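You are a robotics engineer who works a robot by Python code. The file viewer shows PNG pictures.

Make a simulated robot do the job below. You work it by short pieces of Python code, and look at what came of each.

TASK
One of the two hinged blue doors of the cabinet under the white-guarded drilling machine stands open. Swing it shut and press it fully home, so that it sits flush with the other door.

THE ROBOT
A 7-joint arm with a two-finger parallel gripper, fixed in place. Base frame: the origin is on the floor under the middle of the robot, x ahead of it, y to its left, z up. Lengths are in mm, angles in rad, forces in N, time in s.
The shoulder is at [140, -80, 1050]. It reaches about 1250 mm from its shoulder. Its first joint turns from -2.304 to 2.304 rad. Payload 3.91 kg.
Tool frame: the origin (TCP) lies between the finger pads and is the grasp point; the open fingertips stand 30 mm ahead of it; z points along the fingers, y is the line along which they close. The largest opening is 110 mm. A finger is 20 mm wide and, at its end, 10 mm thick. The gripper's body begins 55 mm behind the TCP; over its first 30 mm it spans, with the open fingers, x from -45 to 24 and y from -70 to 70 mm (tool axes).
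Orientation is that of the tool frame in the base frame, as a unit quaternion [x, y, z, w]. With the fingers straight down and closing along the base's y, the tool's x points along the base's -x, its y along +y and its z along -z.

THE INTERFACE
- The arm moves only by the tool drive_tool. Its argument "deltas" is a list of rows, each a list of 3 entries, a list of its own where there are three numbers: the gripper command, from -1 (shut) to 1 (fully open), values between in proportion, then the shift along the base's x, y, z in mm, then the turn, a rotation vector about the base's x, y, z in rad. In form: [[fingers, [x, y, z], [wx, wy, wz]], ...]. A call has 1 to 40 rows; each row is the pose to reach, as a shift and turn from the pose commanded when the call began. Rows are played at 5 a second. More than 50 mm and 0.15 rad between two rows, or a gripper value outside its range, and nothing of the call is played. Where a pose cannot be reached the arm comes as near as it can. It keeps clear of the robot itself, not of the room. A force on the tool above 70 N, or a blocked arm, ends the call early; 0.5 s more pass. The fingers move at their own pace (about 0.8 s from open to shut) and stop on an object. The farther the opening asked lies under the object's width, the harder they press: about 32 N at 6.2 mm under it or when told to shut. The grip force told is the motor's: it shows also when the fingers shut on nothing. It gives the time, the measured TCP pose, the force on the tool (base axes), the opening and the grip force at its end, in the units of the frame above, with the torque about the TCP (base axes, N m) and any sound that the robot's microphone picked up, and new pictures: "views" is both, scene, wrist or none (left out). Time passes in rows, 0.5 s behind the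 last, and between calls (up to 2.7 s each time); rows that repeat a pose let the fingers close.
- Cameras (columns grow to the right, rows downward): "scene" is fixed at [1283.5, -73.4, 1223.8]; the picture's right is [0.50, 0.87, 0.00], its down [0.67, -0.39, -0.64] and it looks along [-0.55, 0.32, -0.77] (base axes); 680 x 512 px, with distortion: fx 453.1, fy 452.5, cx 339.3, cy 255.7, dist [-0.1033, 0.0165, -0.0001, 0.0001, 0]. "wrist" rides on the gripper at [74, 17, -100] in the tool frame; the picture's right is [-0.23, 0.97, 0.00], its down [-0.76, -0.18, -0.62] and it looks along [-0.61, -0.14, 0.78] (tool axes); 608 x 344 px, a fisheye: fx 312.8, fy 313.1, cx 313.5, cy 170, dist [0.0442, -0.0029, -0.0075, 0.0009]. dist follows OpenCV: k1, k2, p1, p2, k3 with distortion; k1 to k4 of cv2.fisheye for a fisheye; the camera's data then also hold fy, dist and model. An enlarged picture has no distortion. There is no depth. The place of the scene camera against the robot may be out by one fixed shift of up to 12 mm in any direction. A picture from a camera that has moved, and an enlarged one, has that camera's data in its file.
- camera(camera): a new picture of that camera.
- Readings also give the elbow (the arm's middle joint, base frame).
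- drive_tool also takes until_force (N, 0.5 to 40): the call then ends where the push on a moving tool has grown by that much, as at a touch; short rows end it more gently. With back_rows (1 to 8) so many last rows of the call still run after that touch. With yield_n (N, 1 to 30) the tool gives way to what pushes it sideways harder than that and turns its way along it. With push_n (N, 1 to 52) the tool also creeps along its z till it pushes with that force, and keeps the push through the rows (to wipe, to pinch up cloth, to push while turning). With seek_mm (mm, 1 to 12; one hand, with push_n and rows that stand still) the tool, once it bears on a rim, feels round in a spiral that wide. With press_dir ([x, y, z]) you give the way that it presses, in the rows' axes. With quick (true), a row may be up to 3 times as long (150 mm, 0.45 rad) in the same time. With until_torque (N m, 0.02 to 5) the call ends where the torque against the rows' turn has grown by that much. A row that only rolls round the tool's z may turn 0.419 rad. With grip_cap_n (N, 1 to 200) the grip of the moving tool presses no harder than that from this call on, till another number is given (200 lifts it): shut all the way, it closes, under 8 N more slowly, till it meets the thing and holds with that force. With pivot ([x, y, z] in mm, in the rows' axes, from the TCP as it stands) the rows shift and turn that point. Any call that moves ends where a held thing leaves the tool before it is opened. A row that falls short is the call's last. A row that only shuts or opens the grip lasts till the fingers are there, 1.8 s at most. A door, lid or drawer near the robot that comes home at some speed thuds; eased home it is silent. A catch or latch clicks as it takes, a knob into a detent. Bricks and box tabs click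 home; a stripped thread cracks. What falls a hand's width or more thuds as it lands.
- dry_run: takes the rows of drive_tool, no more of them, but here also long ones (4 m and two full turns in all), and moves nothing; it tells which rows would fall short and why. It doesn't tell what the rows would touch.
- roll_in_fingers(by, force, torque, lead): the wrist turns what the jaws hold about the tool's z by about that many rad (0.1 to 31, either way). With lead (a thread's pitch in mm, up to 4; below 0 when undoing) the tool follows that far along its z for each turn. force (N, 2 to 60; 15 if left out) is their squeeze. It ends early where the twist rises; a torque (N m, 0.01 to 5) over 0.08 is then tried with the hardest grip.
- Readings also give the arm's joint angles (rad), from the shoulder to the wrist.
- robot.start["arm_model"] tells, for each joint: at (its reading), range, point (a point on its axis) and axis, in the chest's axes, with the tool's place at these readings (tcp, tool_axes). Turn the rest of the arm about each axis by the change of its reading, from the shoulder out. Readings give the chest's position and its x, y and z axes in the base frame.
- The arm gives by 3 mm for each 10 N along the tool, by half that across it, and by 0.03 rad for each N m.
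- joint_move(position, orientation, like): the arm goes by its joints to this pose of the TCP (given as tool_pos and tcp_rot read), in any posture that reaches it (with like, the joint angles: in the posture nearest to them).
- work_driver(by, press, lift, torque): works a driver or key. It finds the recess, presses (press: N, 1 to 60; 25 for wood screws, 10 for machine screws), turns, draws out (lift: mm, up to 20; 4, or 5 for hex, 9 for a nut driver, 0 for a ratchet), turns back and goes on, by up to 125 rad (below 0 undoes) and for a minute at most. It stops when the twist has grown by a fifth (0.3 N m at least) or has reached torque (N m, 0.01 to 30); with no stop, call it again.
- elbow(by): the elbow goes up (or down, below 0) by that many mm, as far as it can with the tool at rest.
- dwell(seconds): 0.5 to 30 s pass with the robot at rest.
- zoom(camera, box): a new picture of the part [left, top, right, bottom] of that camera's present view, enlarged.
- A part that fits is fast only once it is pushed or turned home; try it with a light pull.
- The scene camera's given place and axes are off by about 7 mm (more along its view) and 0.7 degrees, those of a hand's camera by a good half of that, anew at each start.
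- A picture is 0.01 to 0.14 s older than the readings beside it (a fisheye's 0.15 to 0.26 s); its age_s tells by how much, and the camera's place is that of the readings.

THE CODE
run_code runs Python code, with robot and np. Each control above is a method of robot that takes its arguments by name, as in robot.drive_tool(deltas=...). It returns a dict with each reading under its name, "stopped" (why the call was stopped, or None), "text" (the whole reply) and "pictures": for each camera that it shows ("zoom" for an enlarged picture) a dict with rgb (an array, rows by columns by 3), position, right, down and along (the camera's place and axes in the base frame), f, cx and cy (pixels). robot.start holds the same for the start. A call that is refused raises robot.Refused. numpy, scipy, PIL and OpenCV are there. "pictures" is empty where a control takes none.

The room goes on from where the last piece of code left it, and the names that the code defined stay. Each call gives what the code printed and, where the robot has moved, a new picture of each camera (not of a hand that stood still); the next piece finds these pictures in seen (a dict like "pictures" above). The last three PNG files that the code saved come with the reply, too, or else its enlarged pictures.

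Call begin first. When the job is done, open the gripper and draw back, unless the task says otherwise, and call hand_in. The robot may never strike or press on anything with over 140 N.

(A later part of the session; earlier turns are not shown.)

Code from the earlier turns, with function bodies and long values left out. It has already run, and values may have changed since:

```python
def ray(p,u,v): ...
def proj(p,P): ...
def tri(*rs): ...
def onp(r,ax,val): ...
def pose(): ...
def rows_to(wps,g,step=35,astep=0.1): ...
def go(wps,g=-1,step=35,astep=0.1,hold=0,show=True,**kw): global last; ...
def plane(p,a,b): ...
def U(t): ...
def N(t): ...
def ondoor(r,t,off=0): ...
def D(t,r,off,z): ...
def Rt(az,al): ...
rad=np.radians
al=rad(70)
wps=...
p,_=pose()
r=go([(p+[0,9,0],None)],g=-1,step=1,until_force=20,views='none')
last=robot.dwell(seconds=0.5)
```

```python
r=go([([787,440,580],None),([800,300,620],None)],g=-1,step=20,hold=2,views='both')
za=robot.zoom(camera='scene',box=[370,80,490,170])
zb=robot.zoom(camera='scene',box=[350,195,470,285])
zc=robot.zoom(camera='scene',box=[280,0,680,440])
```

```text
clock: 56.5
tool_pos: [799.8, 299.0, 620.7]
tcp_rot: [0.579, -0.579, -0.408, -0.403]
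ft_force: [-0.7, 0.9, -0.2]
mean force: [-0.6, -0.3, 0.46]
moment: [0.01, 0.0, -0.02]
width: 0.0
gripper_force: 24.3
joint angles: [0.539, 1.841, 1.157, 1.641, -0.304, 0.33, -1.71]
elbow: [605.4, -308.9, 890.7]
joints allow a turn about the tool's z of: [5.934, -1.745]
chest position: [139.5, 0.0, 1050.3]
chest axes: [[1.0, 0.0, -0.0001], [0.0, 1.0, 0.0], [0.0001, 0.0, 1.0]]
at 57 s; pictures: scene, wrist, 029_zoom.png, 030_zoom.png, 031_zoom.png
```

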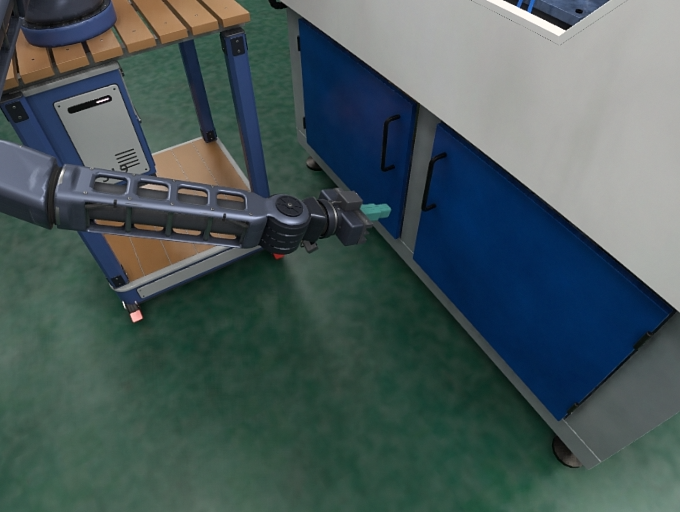

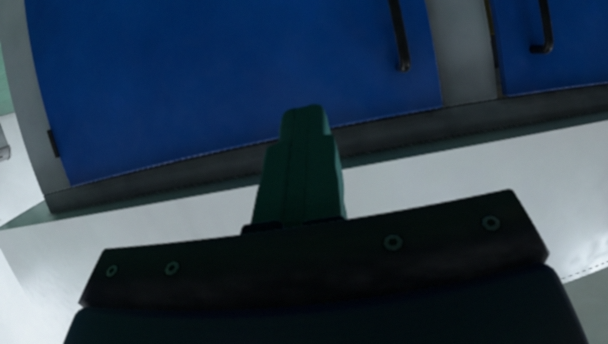

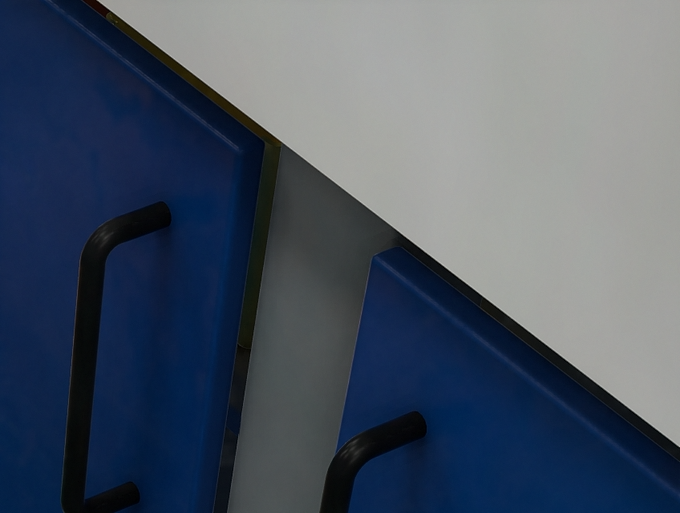

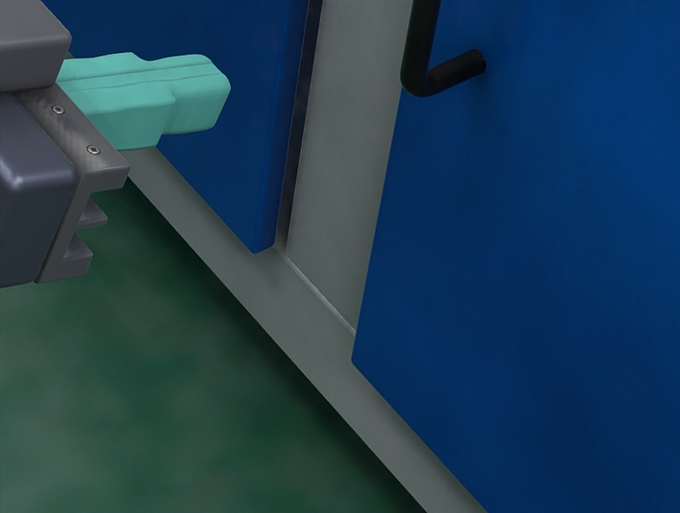

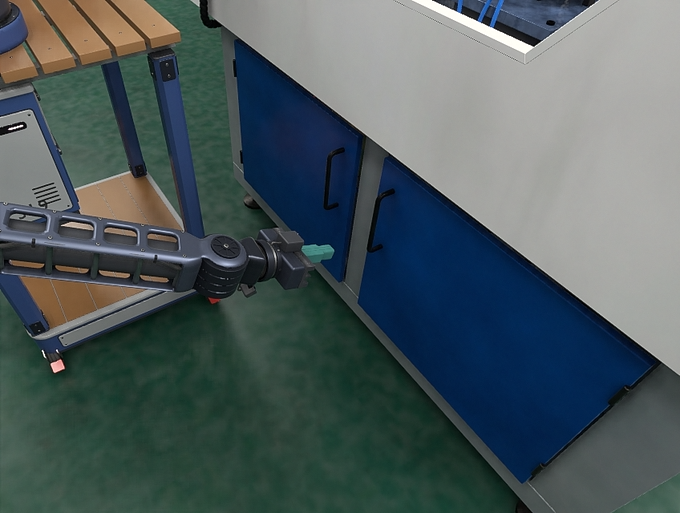

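```python
Za,Zb,Zc=[z['pictures']['zoom'] for z in (za,zb,zc)]
print('top L',[onp(ray(Za,*q),2,650) for q in [(50,2),(241,152)]],'top R',[onp(ray(Za,*q),2,650) for q in [(374,257),(678,497)]])
print('bot L',[onp(ray(Zb,*q),2,175) for q in [(157,147),(253,254)]],'bot R',[onp(ray(Zb,*q),2,175) for q in [(351,361),(486,512)]])
print('handle feet',[onp(ray(Za,*q),2,588) for q in [(165,213),(420,425)]])
r=go([([780,230,680],None)],g=1,step=20,hold=4,views='both')
zd=robot.zoom(camera='scene',box=[350,70,520,290])
```

```text
top L [array([425.4, 534.6, 650. ]), array([567.7, 537.2, 650. ])] top R [array([655.8, 538.6, 650. ]), array([829.4, 541.2, 650. ])]
bot L [array([468.1, 542.4, 175. ]), array([563.4, 543.3, 175. ])] bot R [array([652.6, 545.1, 175. ]), array([767.6, 546.1, 175. ])]
handle feet [array([513.5, 544. , 588. ]), array([692.1, 547.2, 588. ])]
clock: 58.4
tool_pos: [779.9, 230.1, 679.5]
tcp_rot: [-0.579, 0.58, 0.407, 0.403]
ft_force: [0.2, -0.5, 0.0]
mean force: [-0.37, -0.16, -0.04]
moment: [-0.06, 0.01, 0.02]
width: 110.1
gripper_force: 0.1
joint angles: [0.677, 1.74, 1.145, 1.803, -0.297, 0.333, -1.674]
elbow: [579.4, -379.3, 937.6]
joints allow a turn about the tool's z of: [5.934, -1.92]
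chest position: [139.5, 0.0, 1050.3]
chest axes: [[1.0, 0.0, -0.0001], [0.0, 1.0, 0.0001], [0.0001, -0.0001, 1.0]]
at 58 s; pictures: scene, wrist, 034_zoom.png
```

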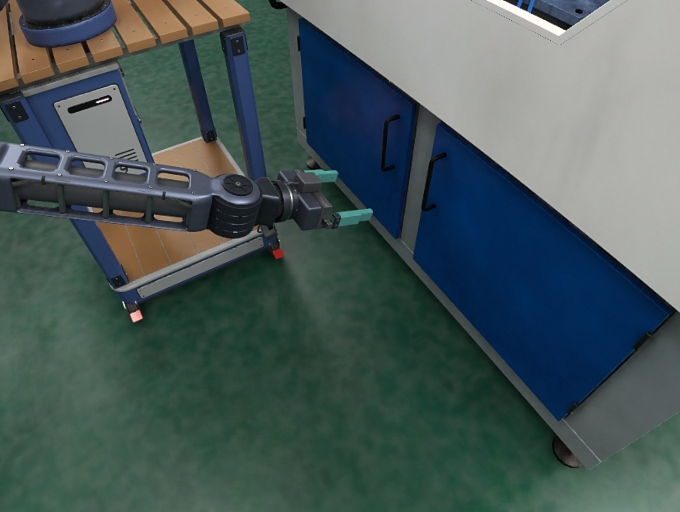

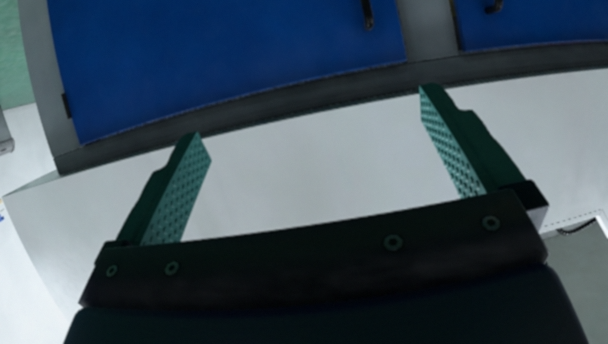

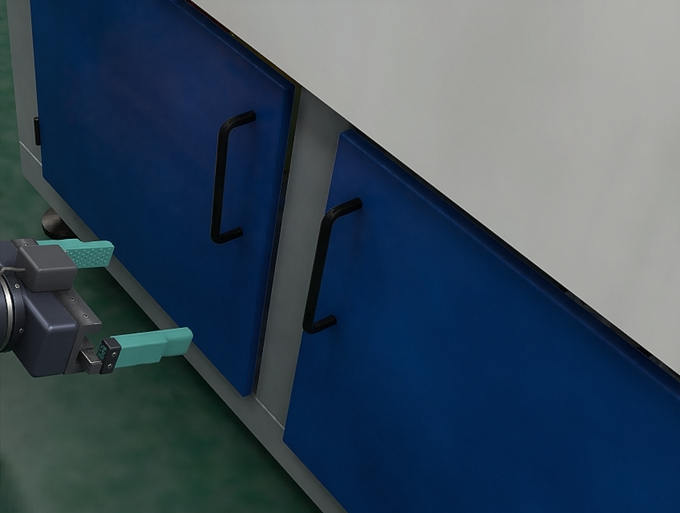

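Request:
hand_in()

```text
Handed in.
```

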